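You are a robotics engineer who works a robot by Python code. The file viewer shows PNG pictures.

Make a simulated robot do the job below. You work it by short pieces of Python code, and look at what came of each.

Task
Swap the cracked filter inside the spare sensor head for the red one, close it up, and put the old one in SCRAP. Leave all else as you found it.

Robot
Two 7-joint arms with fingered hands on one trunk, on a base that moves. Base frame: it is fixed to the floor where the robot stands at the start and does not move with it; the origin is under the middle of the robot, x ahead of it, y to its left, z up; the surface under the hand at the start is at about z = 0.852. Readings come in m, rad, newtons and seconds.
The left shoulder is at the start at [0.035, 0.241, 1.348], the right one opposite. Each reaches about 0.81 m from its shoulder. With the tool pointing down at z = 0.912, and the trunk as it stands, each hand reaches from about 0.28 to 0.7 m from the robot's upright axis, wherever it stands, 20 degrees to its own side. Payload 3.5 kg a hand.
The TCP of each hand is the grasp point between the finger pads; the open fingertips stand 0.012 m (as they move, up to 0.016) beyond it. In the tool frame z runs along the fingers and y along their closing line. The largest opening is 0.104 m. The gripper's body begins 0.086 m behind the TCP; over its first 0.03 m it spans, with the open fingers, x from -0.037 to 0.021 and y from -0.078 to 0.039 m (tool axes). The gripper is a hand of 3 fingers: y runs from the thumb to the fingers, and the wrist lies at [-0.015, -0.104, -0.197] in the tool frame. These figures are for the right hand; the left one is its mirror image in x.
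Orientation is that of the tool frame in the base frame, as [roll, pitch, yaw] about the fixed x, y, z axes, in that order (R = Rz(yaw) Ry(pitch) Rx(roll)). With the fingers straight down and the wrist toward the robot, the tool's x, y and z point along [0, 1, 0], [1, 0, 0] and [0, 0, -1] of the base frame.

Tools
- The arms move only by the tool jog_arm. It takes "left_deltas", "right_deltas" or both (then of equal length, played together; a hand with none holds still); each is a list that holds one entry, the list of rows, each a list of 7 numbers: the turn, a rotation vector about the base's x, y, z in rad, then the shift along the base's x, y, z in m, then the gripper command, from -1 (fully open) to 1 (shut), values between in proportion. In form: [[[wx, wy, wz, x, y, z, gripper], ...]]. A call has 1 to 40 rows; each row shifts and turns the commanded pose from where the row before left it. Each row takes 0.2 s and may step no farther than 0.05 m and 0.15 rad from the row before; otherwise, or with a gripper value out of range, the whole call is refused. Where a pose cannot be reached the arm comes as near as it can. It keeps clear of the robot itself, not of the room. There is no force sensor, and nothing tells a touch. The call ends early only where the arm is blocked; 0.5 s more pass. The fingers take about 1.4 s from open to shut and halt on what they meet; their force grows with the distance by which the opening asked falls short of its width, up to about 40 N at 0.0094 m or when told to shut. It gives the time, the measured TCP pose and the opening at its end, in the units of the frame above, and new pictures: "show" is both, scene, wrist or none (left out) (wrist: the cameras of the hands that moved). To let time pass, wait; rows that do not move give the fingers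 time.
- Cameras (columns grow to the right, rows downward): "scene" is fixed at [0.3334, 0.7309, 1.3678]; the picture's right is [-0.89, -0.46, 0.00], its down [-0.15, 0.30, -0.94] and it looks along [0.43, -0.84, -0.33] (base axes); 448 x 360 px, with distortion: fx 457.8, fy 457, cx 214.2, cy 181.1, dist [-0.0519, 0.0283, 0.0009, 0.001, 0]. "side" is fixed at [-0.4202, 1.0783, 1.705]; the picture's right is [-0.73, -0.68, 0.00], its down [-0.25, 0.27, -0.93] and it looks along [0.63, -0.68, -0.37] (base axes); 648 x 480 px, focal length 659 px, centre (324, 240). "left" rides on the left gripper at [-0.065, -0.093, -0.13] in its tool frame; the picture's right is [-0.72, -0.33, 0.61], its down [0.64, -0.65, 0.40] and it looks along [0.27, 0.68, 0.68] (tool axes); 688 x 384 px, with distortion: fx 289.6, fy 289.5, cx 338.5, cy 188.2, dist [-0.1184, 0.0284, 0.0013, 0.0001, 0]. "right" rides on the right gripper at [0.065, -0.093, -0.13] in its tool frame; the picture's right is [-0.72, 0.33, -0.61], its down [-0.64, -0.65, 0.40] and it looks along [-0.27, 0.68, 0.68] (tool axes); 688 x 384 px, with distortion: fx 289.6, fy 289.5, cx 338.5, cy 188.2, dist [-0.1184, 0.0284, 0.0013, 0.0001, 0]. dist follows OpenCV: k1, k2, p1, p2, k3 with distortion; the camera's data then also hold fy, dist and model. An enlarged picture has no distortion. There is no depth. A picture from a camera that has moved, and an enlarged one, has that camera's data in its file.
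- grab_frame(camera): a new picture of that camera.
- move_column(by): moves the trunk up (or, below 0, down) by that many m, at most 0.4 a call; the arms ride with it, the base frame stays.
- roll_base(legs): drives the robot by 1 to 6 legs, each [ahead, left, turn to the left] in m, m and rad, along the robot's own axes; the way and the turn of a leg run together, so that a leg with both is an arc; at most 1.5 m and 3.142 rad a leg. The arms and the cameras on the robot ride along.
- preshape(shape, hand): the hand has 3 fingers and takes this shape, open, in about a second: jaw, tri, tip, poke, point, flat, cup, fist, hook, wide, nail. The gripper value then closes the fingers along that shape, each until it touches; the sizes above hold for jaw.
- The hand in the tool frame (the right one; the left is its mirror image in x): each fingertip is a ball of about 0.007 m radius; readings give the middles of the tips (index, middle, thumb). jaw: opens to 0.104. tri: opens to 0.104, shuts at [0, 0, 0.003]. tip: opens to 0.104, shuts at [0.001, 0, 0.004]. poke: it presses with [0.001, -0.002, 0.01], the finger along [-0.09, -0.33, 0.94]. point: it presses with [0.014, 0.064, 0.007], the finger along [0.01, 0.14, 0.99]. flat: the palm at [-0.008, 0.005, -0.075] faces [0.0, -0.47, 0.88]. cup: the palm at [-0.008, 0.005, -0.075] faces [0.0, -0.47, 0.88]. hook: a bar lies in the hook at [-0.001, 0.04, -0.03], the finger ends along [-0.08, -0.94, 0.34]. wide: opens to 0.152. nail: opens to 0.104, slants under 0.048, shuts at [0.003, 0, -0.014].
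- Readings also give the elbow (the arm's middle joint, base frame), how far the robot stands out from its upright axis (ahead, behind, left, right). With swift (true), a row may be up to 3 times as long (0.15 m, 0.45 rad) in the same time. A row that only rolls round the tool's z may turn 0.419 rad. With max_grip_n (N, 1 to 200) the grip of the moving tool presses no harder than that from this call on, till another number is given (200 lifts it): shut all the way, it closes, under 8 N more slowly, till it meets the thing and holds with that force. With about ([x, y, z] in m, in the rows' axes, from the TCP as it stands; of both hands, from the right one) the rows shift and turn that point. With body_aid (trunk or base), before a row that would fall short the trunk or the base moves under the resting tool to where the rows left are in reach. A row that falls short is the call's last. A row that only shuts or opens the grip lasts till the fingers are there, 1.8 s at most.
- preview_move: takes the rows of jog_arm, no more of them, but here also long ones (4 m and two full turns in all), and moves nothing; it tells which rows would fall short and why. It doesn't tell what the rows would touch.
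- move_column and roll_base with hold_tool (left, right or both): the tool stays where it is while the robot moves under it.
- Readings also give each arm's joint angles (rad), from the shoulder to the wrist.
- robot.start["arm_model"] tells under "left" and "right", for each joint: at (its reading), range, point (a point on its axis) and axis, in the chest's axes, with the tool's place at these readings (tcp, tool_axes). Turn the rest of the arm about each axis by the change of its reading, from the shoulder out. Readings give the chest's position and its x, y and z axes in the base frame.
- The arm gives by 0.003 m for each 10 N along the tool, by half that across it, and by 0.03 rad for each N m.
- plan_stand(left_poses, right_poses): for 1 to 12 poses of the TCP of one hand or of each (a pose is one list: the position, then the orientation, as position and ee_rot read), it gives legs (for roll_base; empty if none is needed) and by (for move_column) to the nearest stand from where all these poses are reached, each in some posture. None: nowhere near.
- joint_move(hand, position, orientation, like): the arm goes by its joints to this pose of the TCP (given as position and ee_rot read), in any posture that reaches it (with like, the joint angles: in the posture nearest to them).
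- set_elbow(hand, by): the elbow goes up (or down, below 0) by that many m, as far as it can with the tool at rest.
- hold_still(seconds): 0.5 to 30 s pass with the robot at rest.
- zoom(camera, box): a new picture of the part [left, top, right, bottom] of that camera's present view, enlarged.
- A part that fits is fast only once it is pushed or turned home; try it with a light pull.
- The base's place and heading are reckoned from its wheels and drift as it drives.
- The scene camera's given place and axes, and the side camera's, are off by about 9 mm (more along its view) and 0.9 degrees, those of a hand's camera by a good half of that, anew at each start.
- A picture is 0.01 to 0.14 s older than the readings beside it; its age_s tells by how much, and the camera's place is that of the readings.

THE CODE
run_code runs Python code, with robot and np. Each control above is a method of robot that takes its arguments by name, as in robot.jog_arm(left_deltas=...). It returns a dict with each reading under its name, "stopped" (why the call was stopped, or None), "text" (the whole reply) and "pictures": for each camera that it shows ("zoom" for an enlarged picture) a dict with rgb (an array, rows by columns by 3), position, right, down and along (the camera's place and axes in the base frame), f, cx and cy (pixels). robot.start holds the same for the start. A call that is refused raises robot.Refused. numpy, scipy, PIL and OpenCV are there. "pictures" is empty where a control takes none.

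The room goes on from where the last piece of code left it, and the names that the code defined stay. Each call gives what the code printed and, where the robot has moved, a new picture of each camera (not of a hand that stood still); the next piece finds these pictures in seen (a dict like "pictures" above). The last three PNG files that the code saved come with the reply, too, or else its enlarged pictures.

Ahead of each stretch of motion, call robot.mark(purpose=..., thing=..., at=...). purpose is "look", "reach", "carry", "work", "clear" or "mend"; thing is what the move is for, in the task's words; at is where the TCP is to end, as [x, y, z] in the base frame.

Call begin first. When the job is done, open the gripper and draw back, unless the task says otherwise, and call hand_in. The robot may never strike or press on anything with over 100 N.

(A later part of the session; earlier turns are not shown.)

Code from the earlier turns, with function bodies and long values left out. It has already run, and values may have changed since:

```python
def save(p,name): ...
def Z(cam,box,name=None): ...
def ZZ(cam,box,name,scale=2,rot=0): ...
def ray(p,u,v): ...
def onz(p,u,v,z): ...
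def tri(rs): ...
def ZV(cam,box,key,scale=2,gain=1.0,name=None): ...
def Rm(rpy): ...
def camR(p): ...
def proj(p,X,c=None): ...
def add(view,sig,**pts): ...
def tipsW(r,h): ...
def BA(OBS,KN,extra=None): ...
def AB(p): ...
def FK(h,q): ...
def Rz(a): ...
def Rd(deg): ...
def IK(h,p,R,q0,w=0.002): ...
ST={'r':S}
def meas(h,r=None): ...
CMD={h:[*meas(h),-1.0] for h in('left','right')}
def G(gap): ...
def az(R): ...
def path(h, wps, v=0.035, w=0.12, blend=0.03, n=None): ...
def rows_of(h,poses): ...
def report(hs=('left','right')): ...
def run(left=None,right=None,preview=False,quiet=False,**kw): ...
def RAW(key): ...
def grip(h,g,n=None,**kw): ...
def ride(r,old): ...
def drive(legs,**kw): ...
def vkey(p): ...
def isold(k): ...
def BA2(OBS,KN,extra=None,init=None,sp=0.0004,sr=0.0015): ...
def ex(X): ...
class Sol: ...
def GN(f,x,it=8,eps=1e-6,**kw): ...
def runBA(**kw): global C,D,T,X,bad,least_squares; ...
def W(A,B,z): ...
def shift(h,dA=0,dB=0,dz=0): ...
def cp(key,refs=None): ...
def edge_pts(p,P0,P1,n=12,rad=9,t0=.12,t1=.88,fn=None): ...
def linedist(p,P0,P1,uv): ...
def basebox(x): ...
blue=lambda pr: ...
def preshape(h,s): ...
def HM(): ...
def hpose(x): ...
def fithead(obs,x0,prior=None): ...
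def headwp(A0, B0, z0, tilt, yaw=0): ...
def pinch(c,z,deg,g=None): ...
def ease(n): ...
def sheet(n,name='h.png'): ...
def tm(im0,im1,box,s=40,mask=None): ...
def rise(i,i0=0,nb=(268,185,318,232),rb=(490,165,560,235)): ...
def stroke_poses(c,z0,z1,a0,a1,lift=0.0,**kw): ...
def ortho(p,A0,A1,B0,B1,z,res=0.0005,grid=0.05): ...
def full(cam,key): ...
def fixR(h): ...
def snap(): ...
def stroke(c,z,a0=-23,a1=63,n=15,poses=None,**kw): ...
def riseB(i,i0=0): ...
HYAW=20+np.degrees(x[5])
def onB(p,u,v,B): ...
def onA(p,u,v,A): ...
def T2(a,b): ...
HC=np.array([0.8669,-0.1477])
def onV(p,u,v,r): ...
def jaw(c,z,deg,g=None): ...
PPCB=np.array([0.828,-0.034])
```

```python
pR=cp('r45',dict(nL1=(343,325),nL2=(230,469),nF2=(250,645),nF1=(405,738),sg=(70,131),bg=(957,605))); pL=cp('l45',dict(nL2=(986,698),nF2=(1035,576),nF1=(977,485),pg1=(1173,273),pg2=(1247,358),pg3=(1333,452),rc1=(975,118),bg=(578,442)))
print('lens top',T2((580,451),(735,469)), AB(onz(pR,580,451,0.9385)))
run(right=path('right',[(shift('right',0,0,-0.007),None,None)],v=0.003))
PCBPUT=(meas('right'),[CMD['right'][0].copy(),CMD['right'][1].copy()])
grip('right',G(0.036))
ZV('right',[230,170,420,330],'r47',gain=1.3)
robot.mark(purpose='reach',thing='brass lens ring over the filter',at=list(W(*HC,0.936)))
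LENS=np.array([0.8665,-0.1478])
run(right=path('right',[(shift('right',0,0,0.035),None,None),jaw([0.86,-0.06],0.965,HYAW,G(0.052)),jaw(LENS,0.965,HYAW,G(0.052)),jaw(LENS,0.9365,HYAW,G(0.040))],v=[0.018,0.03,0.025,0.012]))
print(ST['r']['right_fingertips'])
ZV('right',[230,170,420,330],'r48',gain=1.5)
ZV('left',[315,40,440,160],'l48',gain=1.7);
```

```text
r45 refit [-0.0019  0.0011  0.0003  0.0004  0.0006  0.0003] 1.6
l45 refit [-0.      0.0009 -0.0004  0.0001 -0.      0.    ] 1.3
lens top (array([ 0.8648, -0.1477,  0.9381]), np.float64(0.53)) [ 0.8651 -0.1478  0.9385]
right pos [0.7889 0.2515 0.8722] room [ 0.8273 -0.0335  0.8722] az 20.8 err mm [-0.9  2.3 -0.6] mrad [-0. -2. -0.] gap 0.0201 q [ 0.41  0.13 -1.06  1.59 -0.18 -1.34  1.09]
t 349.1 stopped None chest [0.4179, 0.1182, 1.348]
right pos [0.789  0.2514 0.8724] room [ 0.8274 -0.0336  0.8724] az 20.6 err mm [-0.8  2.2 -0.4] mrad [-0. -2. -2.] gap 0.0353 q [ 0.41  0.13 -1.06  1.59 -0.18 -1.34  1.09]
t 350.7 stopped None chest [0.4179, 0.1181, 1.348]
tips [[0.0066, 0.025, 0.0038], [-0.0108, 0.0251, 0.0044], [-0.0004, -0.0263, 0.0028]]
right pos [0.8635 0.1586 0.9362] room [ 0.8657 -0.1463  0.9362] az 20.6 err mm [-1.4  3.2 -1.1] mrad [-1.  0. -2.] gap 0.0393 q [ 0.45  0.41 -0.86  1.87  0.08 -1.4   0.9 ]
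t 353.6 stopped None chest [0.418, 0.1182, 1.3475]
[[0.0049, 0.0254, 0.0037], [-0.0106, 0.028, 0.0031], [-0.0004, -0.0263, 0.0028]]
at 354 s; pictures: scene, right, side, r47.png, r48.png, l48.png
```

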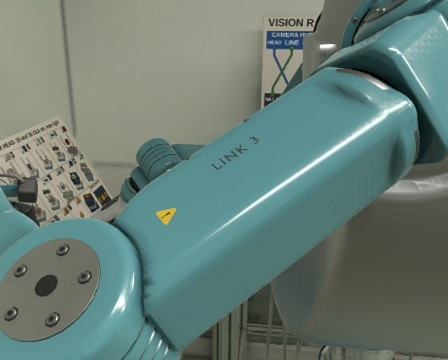

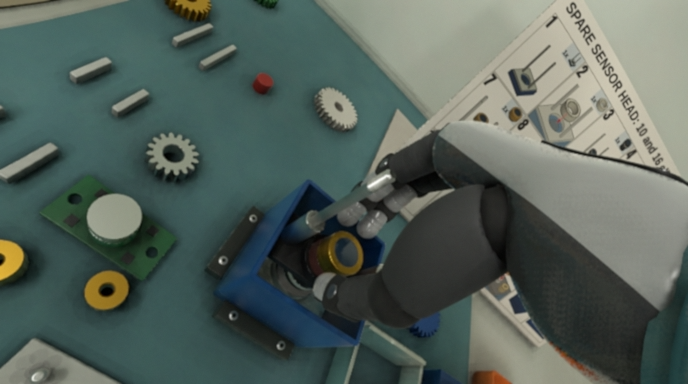

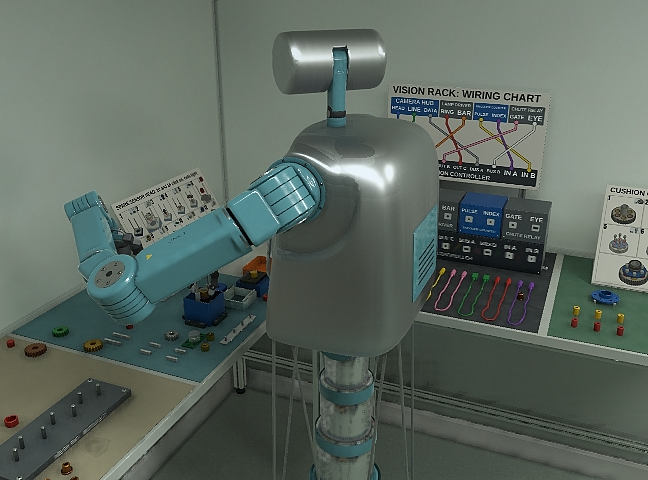

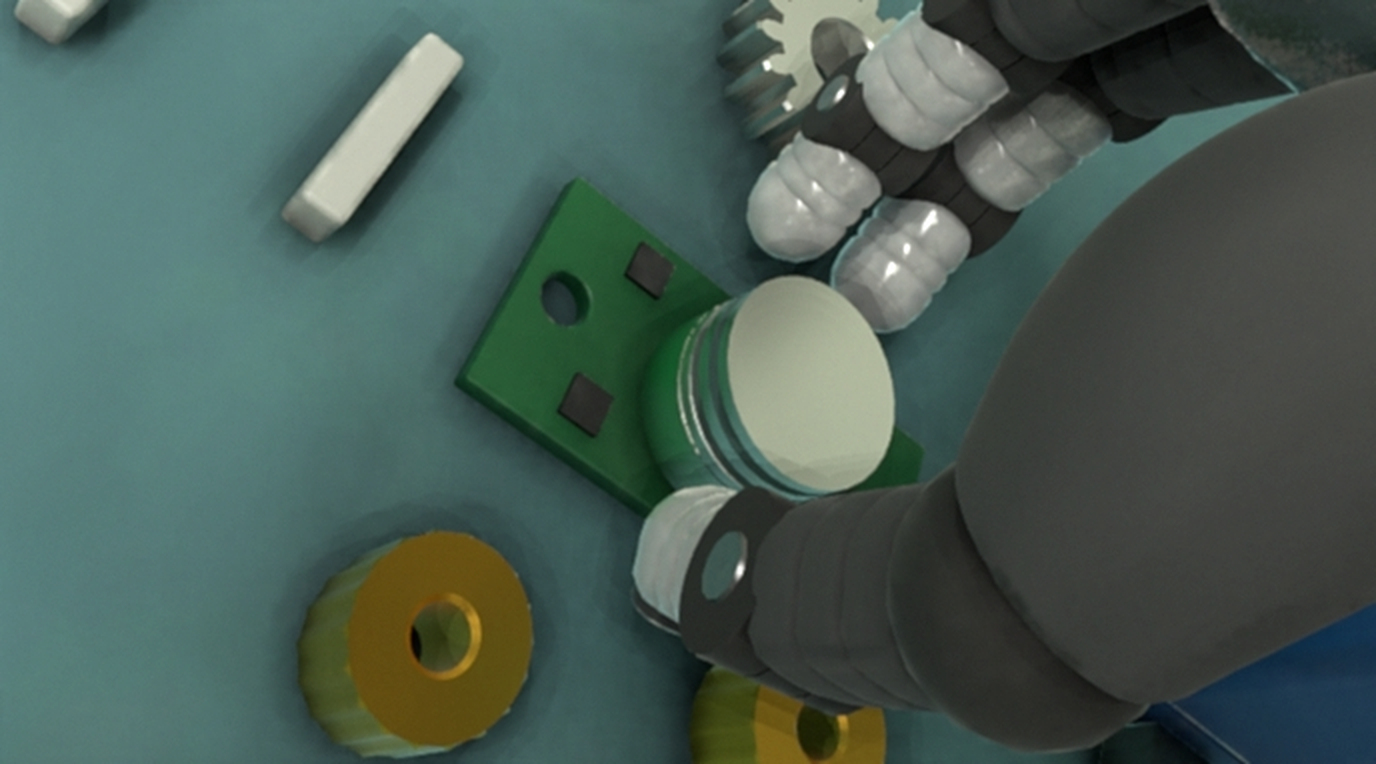

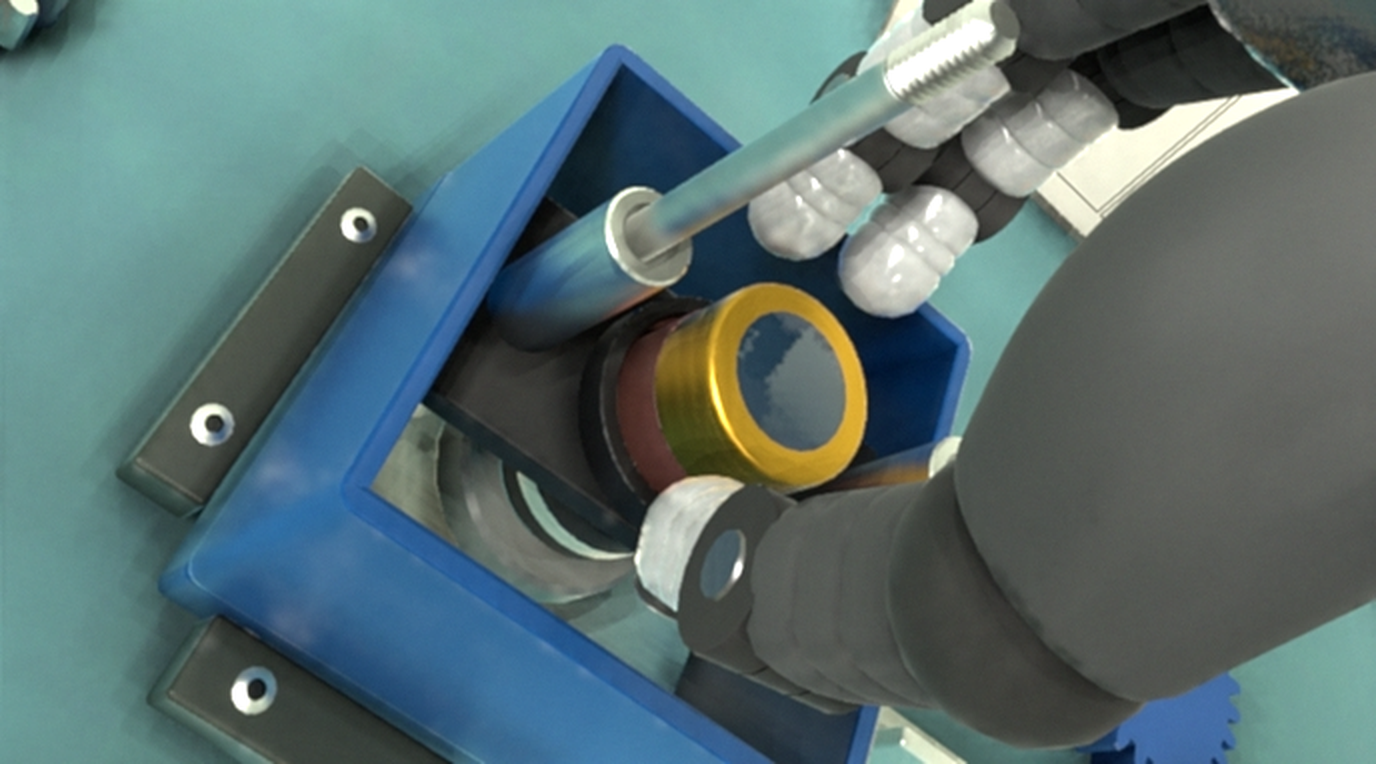

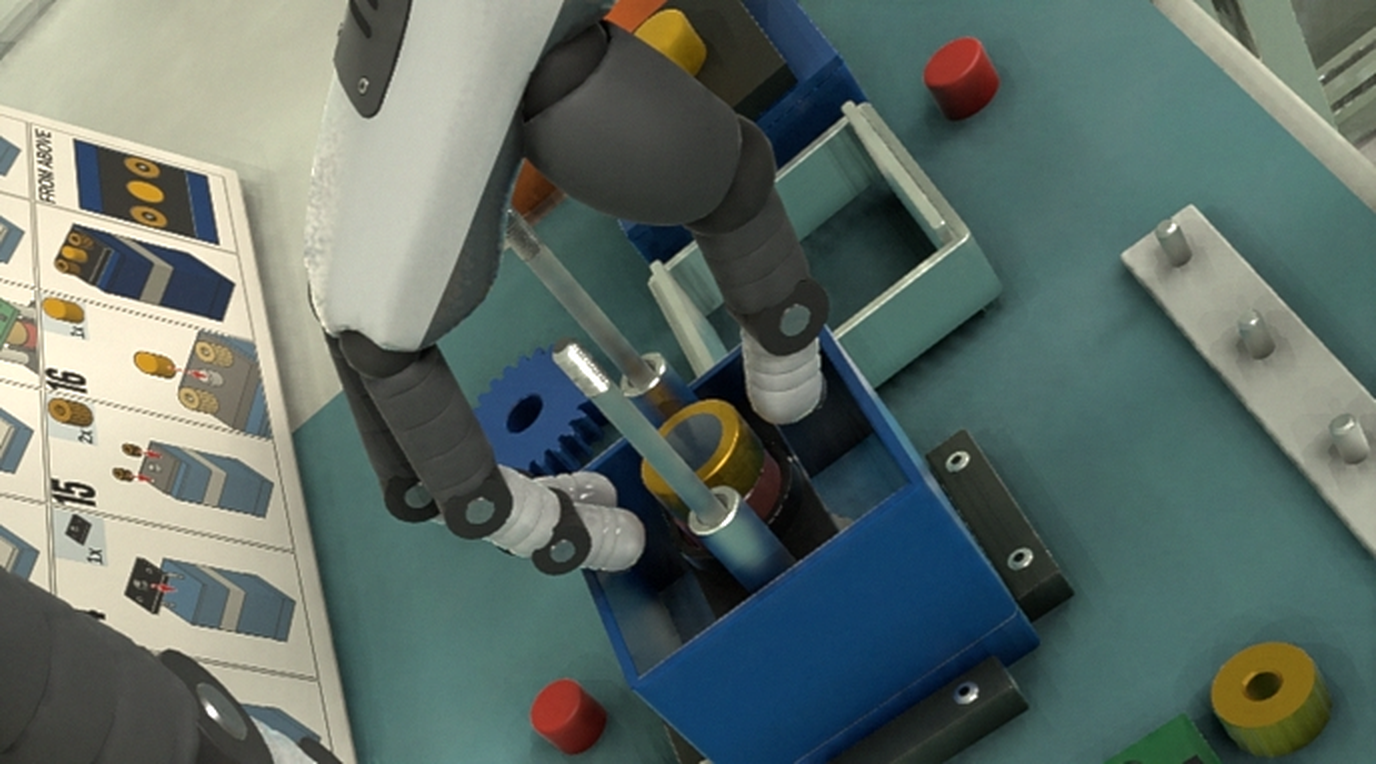

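```python
grip('right',1,6)
LENSGRAB=(meas('right'),[CMD['right'][0].copy(),CMD['right'][1].copy()],ST['r']['right_fingertips'])
ZV('right',[230,170,420,330],'r49',gain=1.5)
PLENS=np.array([0.765,0.045])
robot.mark(purpose='carry',thing='brass lens ring',at=list(W(*PLENS,0.868)))
run(right=path('right',[(shift('right',0,0,0.010),None,None),(shift('right',0,0,0.024),None,None)],v=[0.004,0.008]))
ZV('right',[230,170,420,330],'r50',gain=1.5)
ZV('left',[335,65,425,145],'l50',gain=1.9);
```

```text
right pos [0.8634 0.1588 0.9363] room [ 0.8656 -0.1461  0.9363] az 20.6 err mm [-1.5  3.4 -1. ] mrad [-0. -2. -2.] gap 0.019 q [ 0.45  0.41 -0.86  1.87  0.08 -1.4   0.9 ]
t 355.3 stopped None chest [0.418, 0.1182, 1.3475]
tips [[0.0065, 0.0163, 0.0045], [-0.0127, 0.0158, 0.0041], [-0.0002, -0.0181, 0.0034]]
right pos [0.8632 0.1587 0.9603] room [ 0.8654 -0.1461  0.9603] az 20.6 err mm [-1.7  3.3 -1. ] mrad [-0. -2. -2.] gap 0.0184 q [ 0.47  0.41 -0.83  1.92  0.11 -1.47  0.88]
t 356.9 stopped None chest [0.418, 0.1181, 1.3475]
at 357 s; pictures: scene, right, side, r49.png, r50.png, l50.png
```

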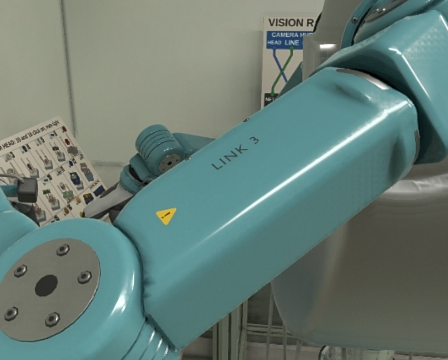

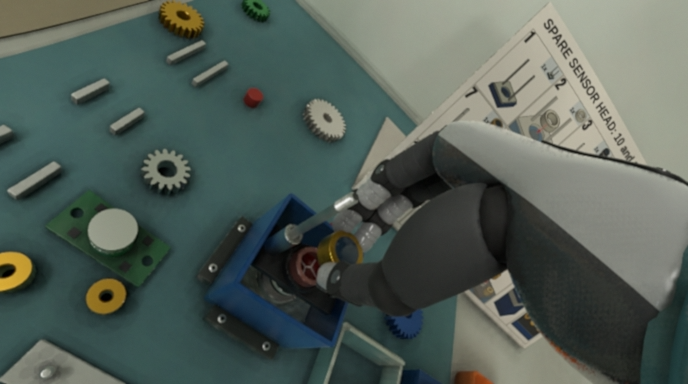

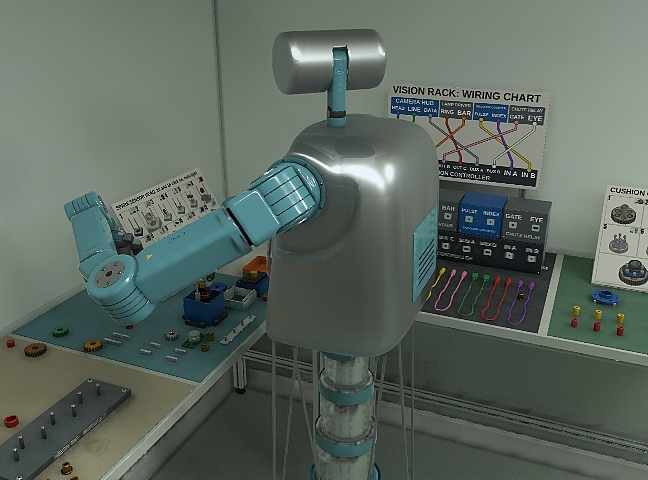

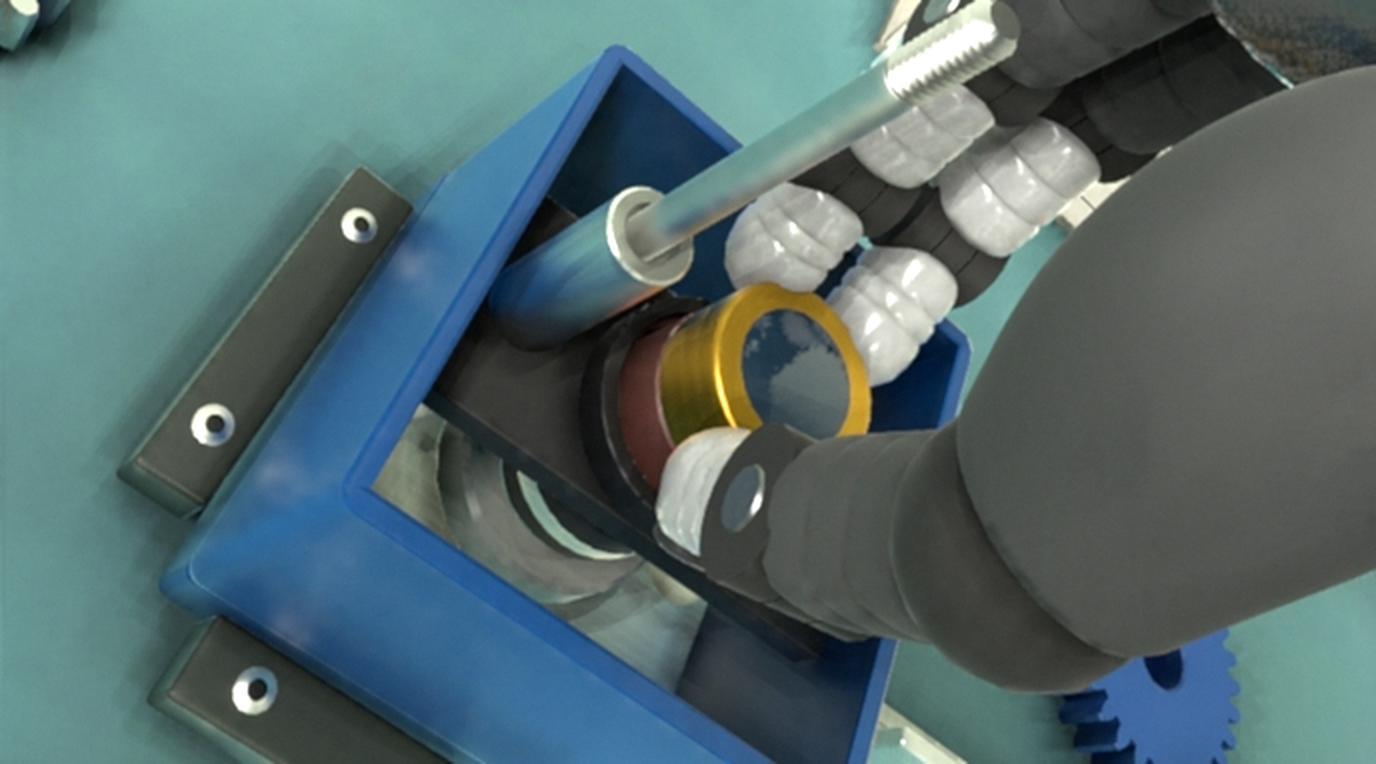

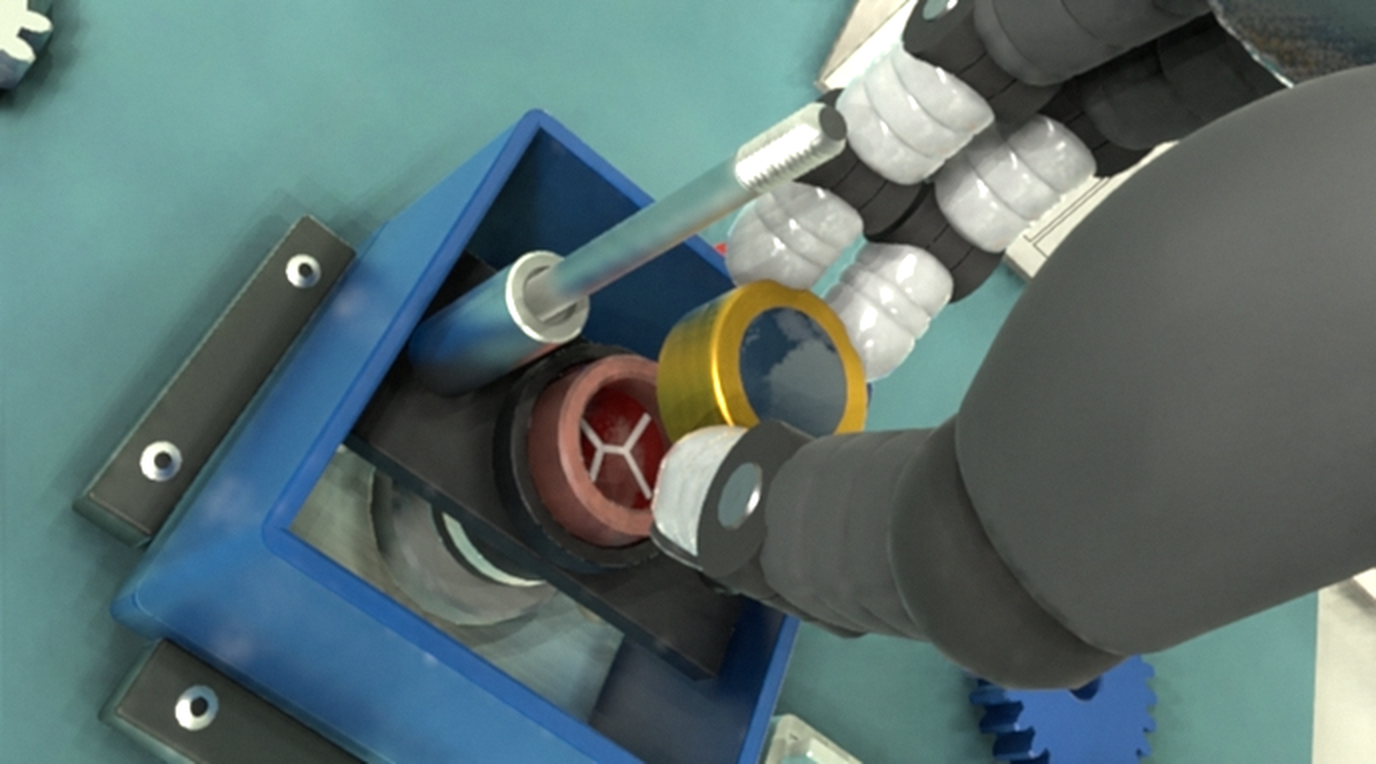

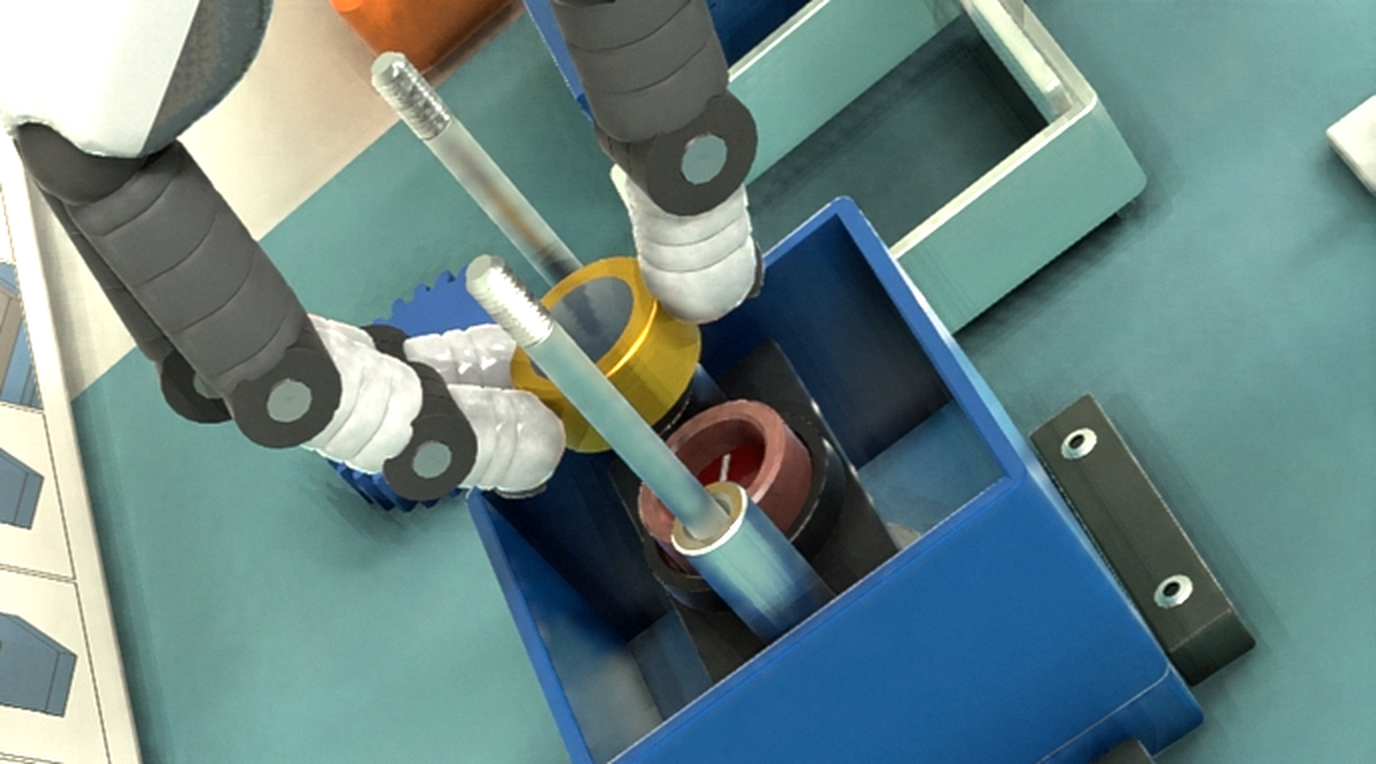

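```python
pR=cp('r50',dict(nL1=(302,271),nL2=(160,461),nF2=(196,707))); pL=cp('l50',dict(nF2=(1172,591),nF1=(1078,442)))
print('filter top',T2((634,436),(716,468)),'lens top',T2((792,372),(587,322)))
pr=path('right',[(shift('right',0,0,0.062),None,None),jaw([0.83,-0.09],1.025,26),jaw([0.775,0.02],0.97,36),jaw(PLENS,0.92,38),jaw(PLENS,0.877,38)],v=[0.02,0.03,0.035,0.03,0.018])
rp=run(right=pr,preview=True)
if 'every row' in rp['text']:
    run(right=pr)
    ZV('right',[230,170,420,330],'r51',gain=1.3)
    ZV('left',[430,150,600,300],'l51',gain=1.5)
    ZV('side',[140,320,220,385],'s51',gain=1.5)
```

```text
r50 refit [ 0.0016  0.0009  0.0004  0.0003 -0.0007  0.0003] 1.5
l50 refit [-0.0002  0.001   0.0003  0.0002  0.0001 -0.0001] 0.7
filter top (array([ 0.8654, -0.1468,  0.9261]), np.float64(0.45)) lens top (array([ 0.8654, -0.1469,  0.9622]), np.float64(0.19))
16 rows: every row is in reach
right fingertips at the last pose, as now bent (base frame): [[0.712, 0.319, 0.873], [0.721, 0.305, 0.873], [0.687, 0.294, 0.874]]
right pos [0.7007 0.3048 0.8756] room [0.7627 0.0468 0.8756] az 37.8 err mm [-2.6  3.4 -2.2] mrad [ 4.  5. -4.] gap 0.0201 q [ 0.43  0.06 -1.25  1.61 -0.14 -1.3   1.  ]
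t 360.5 stopped None chest [0.4179, 0.1181, 1.3482]
at 361 s; pictures: scene, right, side, r51.png, l51.png, s51.png
```

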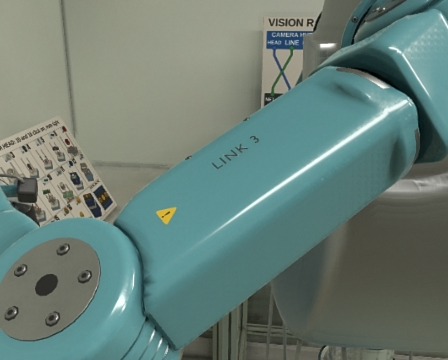

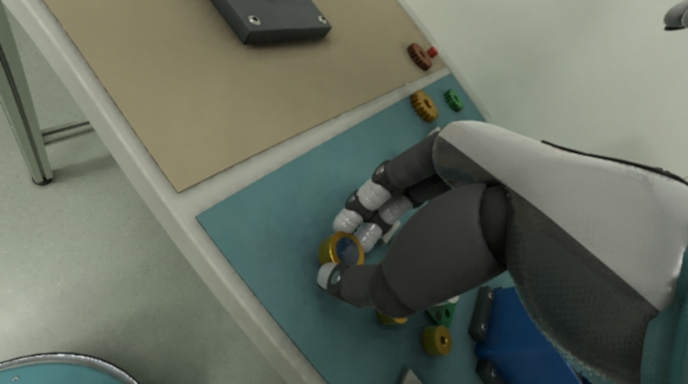

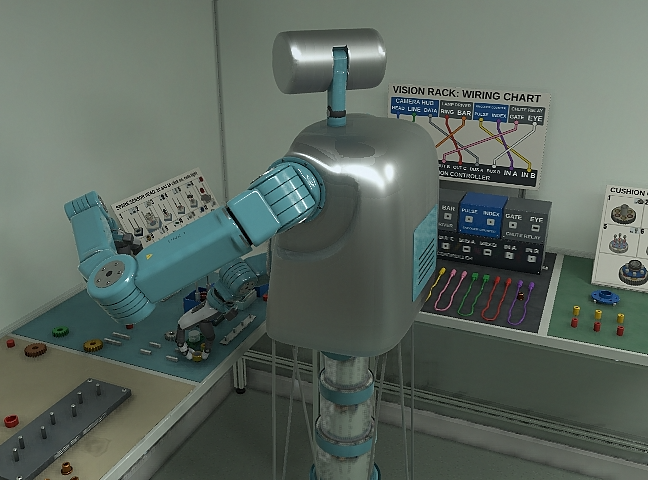

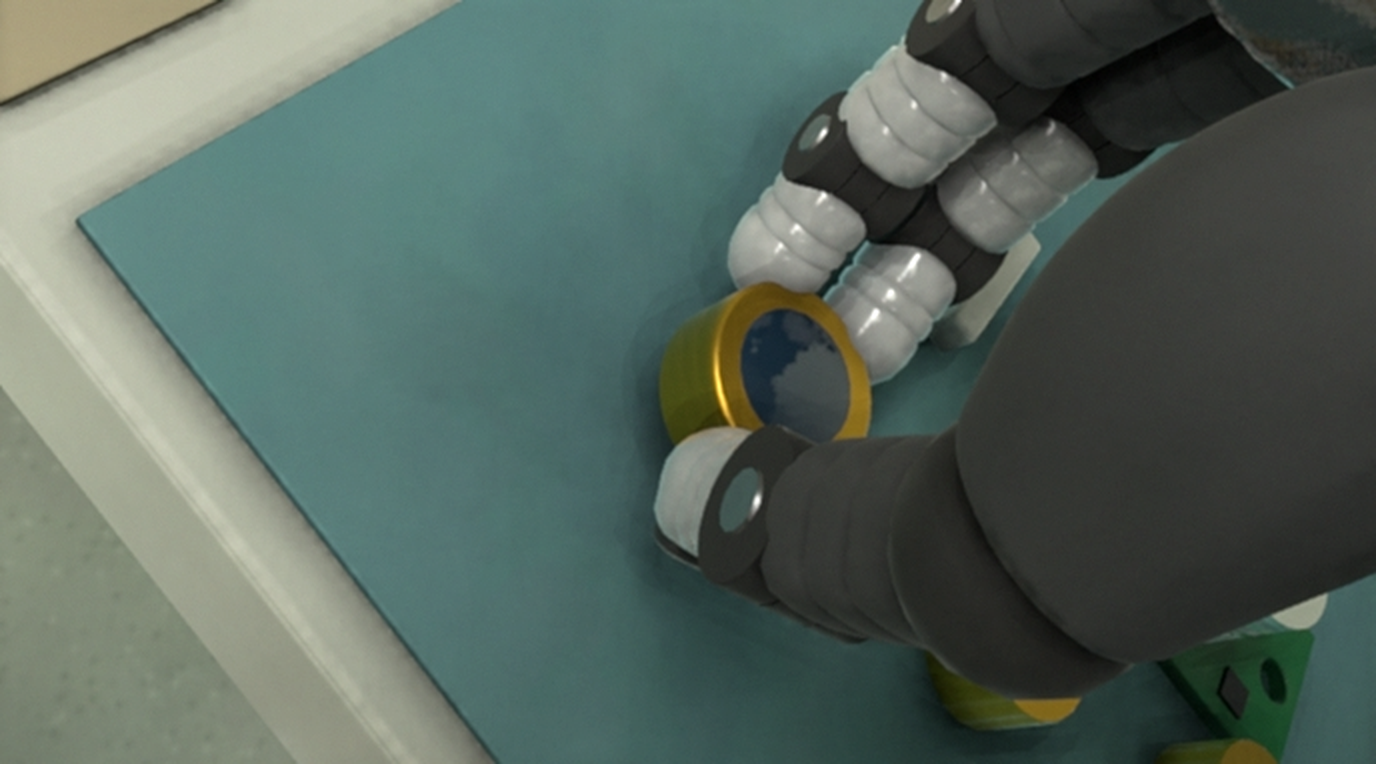

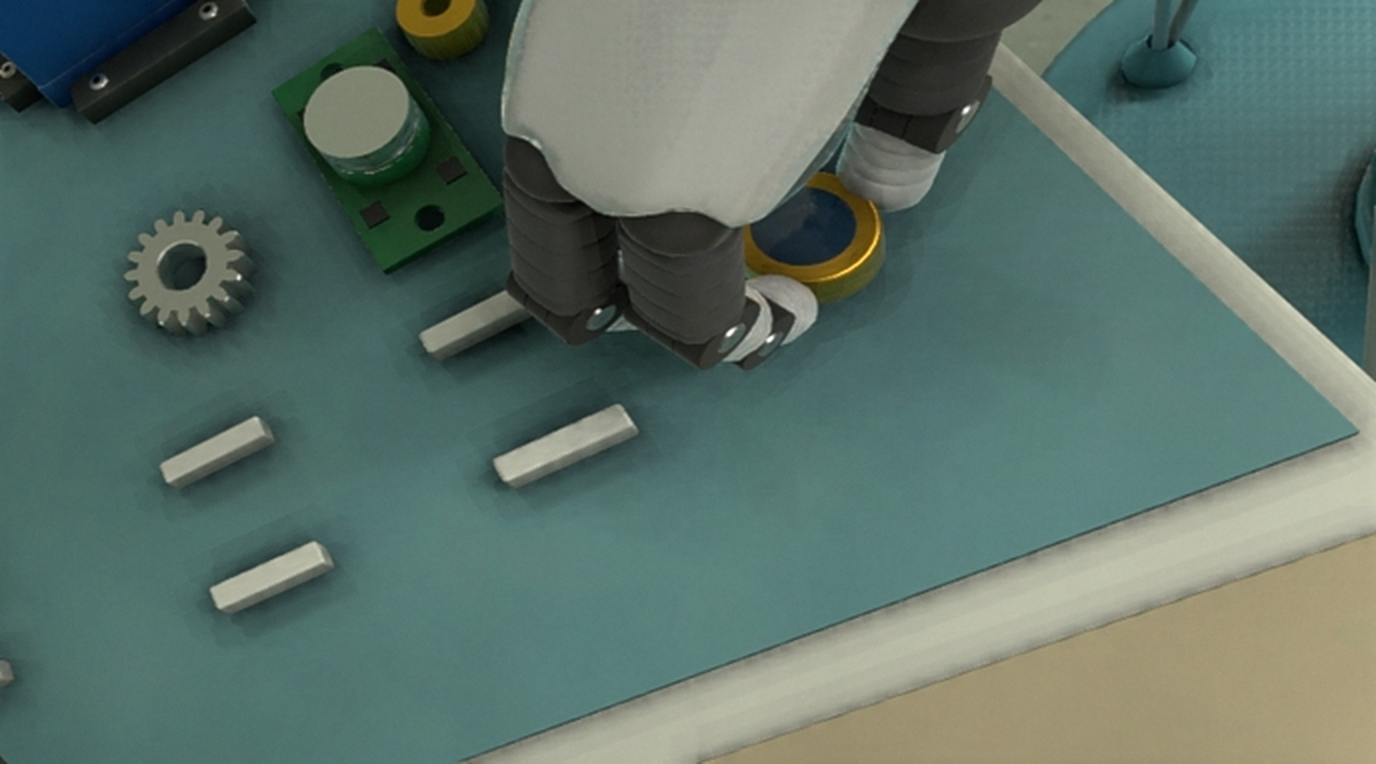

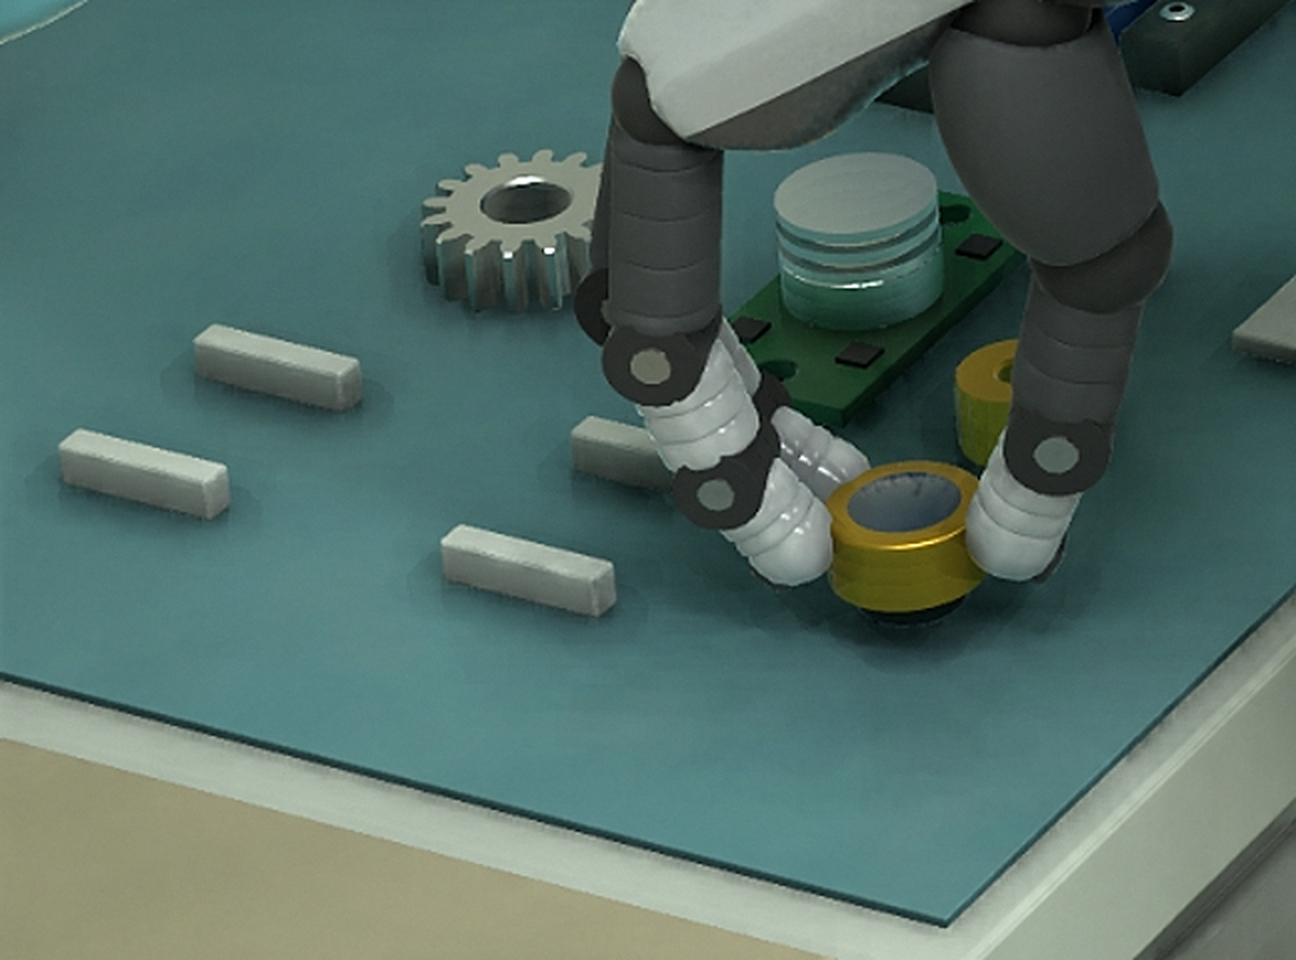

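```python
run(right=path('right',[(shift('right',0,0,-0.0080),None,None)],v=0.003))
LENSPUT=(meas('right'),[CMD['right'][0].copy(),CMD['right'][1].copy()])
grip('right',G(0.040))
ZV('right',[230,170,420,330],'r52',gain=1.3)
FIL=np.array([0.8655,-0.1473])
robot.mark(purpose='reach',thing='cracked filter',at=list(W(*FIL,0.928)))
run(right=path('right',[(shift('right',0,0,0.035),None,None),jaw([0.80,0.0],0.95,30,G(0.05)),jaw([0.862,-0.07],0.968,HYAW,G(0.052)),jaw(FIL,0.966,HYAW,G(0.052)),jaw(FIL,0.9345,HYAW,G(0.038))],v=[0.018,0.035,0.035,0.025,0.012]))
print(ST['r']['right_fingertips'])
ZV('right',[230,170,420,330],'r53',gain=1.5)
ZV('left',[315,40,440,160],'l53',gain=1.9);
```

```text
right pos [0.7021 0.3052 0.87  ] room [0.7641 0.0467 0.87  ] az 37.8 err mm [-1.2  3.8  0.2] mrad [ 4.  4. -4.] gap 0.0199 q [ 0.43  0.06 -1.25  1.59 -0.15 -1.28  1.01]
t 361.6 stopped None chest [0.4179, 0.118, 1.3482]
right pos [0.7023 0.3049 0.8682] room [0.7642 0.0463 0.8682] az 37.9 err mm [-1.   3.5 -1.6] mrad [-4.  0. -2.] gap 0.0395 q [ 0.43  0.06 -1.26  1.58 -0.15 -1.28  1.01]
t 363.0 stopped None chest [0.4179, 0.1181, 1.3482]
tips [[0.0061, 0.0263, 0.0039], [-0.0107, 0.0262, 0.004], [0.0, -0.0284, 0.0024]]
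right pos [0.8631 0.1591 0.9345] room [ 0.8655 -0.1457  0.9345] az 20.5 err mm [-0.7  3.6 -0.8] mrad [-2.  2. -5.] gap 0.0409 q [ 0.46  0.42 -0.88  1.86  0.09 -1.39  0.93]
t 366.5 stopped None chest [0.418, 0.1182, 1.3477]
[[0.0061, 0.0267, 0.0043], [-0.011, 0.0279, 0.004], [-0.0002, -0.0248, 0.0024]]
at 366 s; pictures: scene, right, side, r52.png, r53.png, l53.png
```

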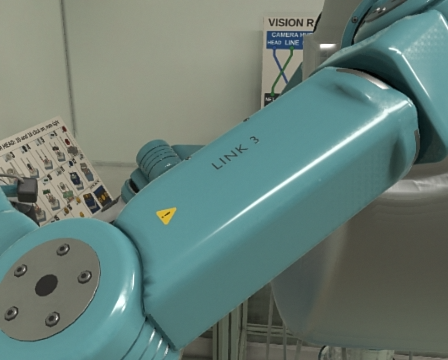

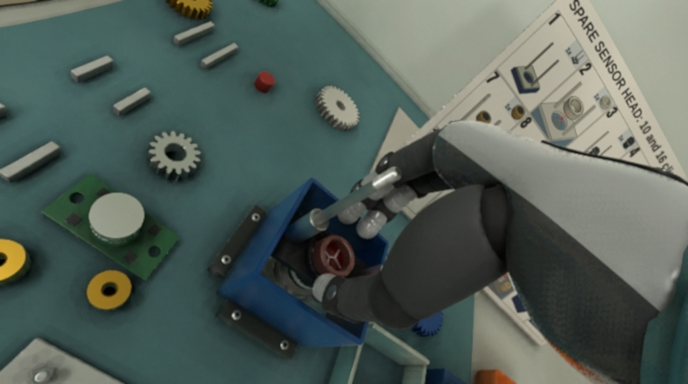

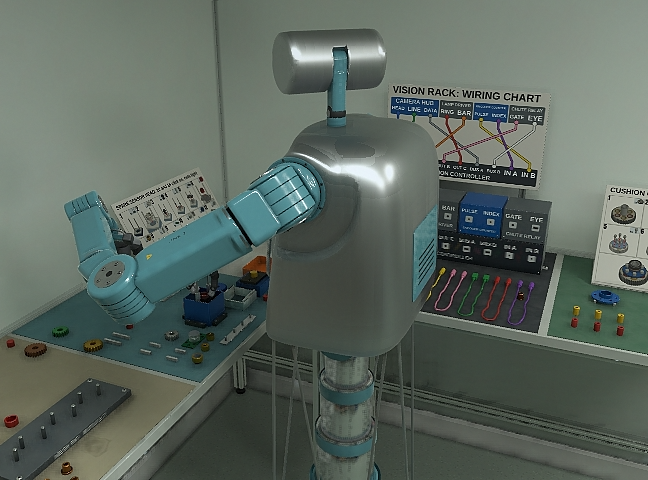

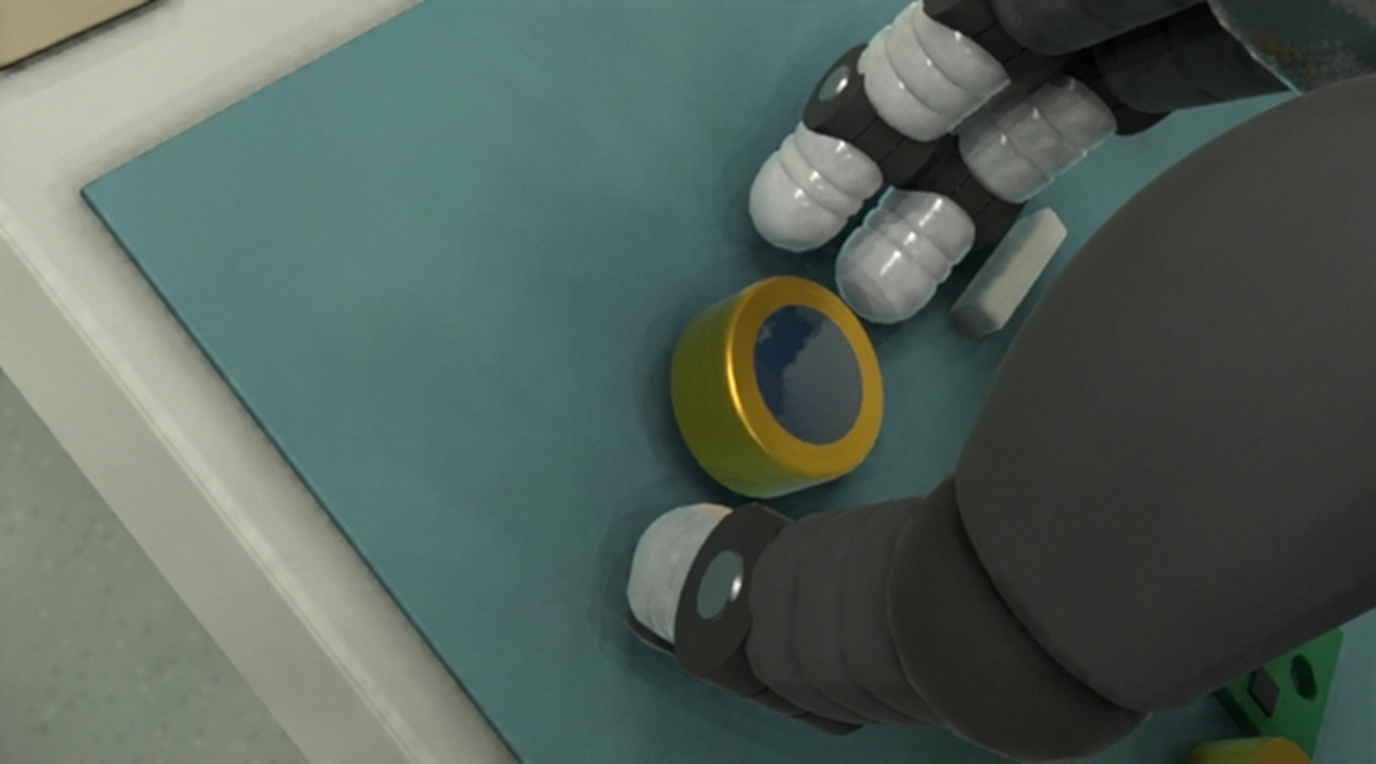

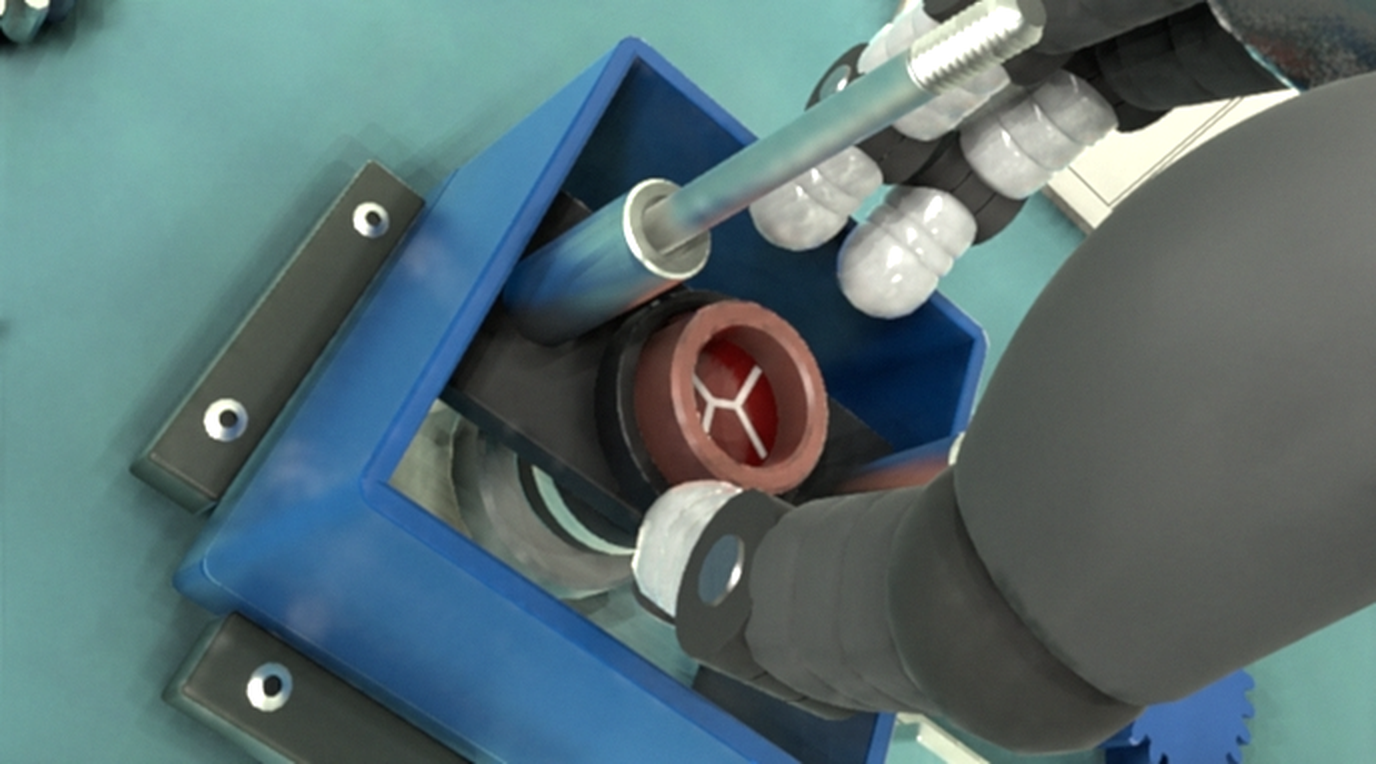

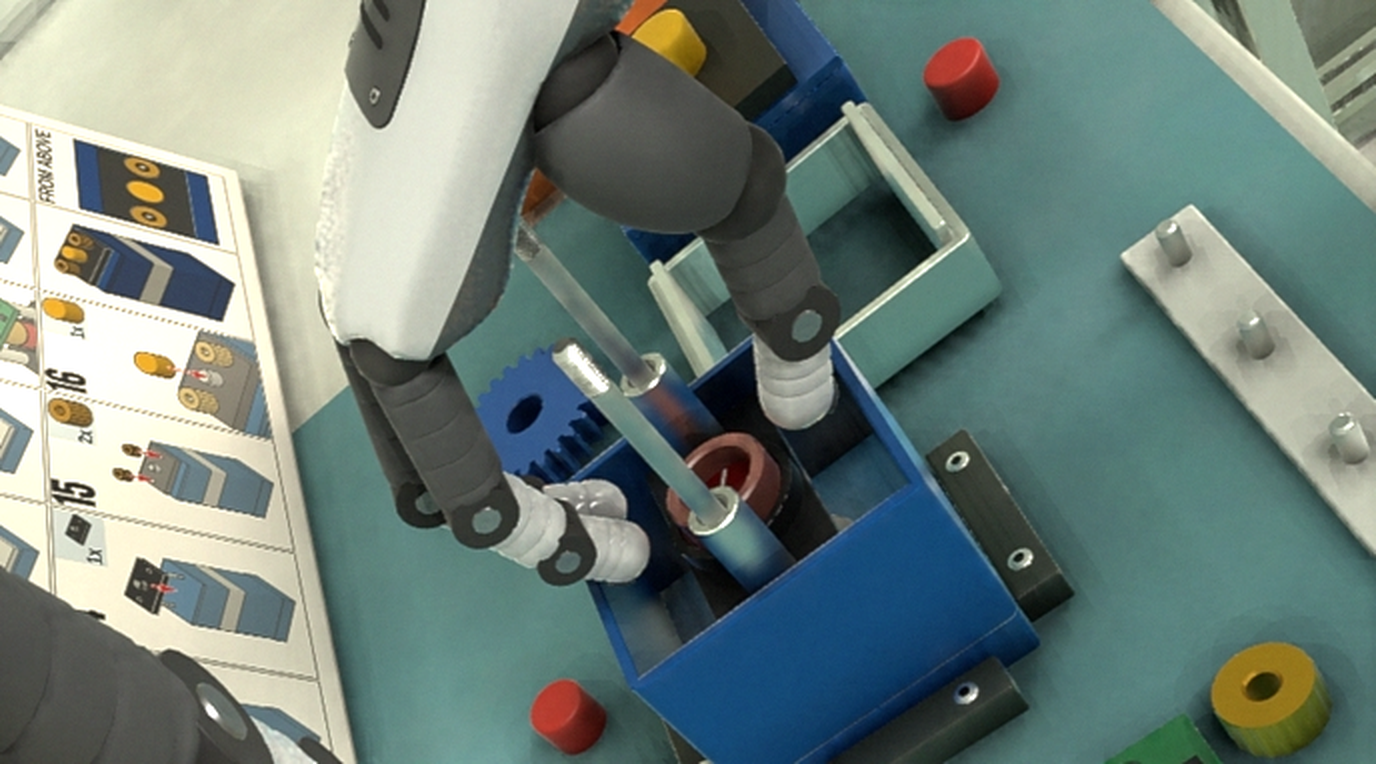

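```python
report()
print(CMD)
```

```text
left pos [0.802  0.397  1.0686] room [0.8894 0.0988 1.0686] az -59.6 err mm [ 1.1  3.2 -1.4] mrad [1. 3. 5.] gap 0.1036 q [ 0.98  0.65 -0.9   1.63  1.46 -1.3  -0.65]
right pos [0.8631 0.1591 0.9345] room [ 0.8655 -0.1457  0.9345] az 20.5 err mm [-0.7  3.6 -0.8] mrad [-2.  2. -5.] gap 0.0409 q [ 0.46  0.42 -0.88  1.86  0.09 -1.39  0.93]
t 366.5 stopped None chest [0.418, 0.1182, 1.3477]
{'left': [array([0.8009, 0.3938, 1.07  ]), array([[ 0.8656,  0.5008,  0.    ],
       [ 0.5008, -0.8656,  0.    ],
       [ 0.    ,  0.    , -1.    ]]), -1.0], 'right': [array([0.8638, 0.1555, 0.9353]), array([[-0.3547,  0.935 ,  0.    ],
       [ 0.935 ,  0.3547,  0.    ],
       [ 0.    ,  0.    , -1.    ]]), 0.26923076923076916]}
at 366 s; pictures: none, as the robot has not moved
```

```python
ZV('left',[335,65,425,145],'l53',2,1.5)
ZV('right',[270,170,420,300],'r53',2,1.4)
ZV('side',[0,380,80,460],'s53',2,1.2)
print(ST['r']['right_fingertips'])
```

```text
[[0.0061, 0.0267, 0.0043], [-0.011, 0.0279, 0.004], [-0.0002, -0.0248, 0.0024]]
at 366 s; pictures: l53.png, r53.png, s53.png
```

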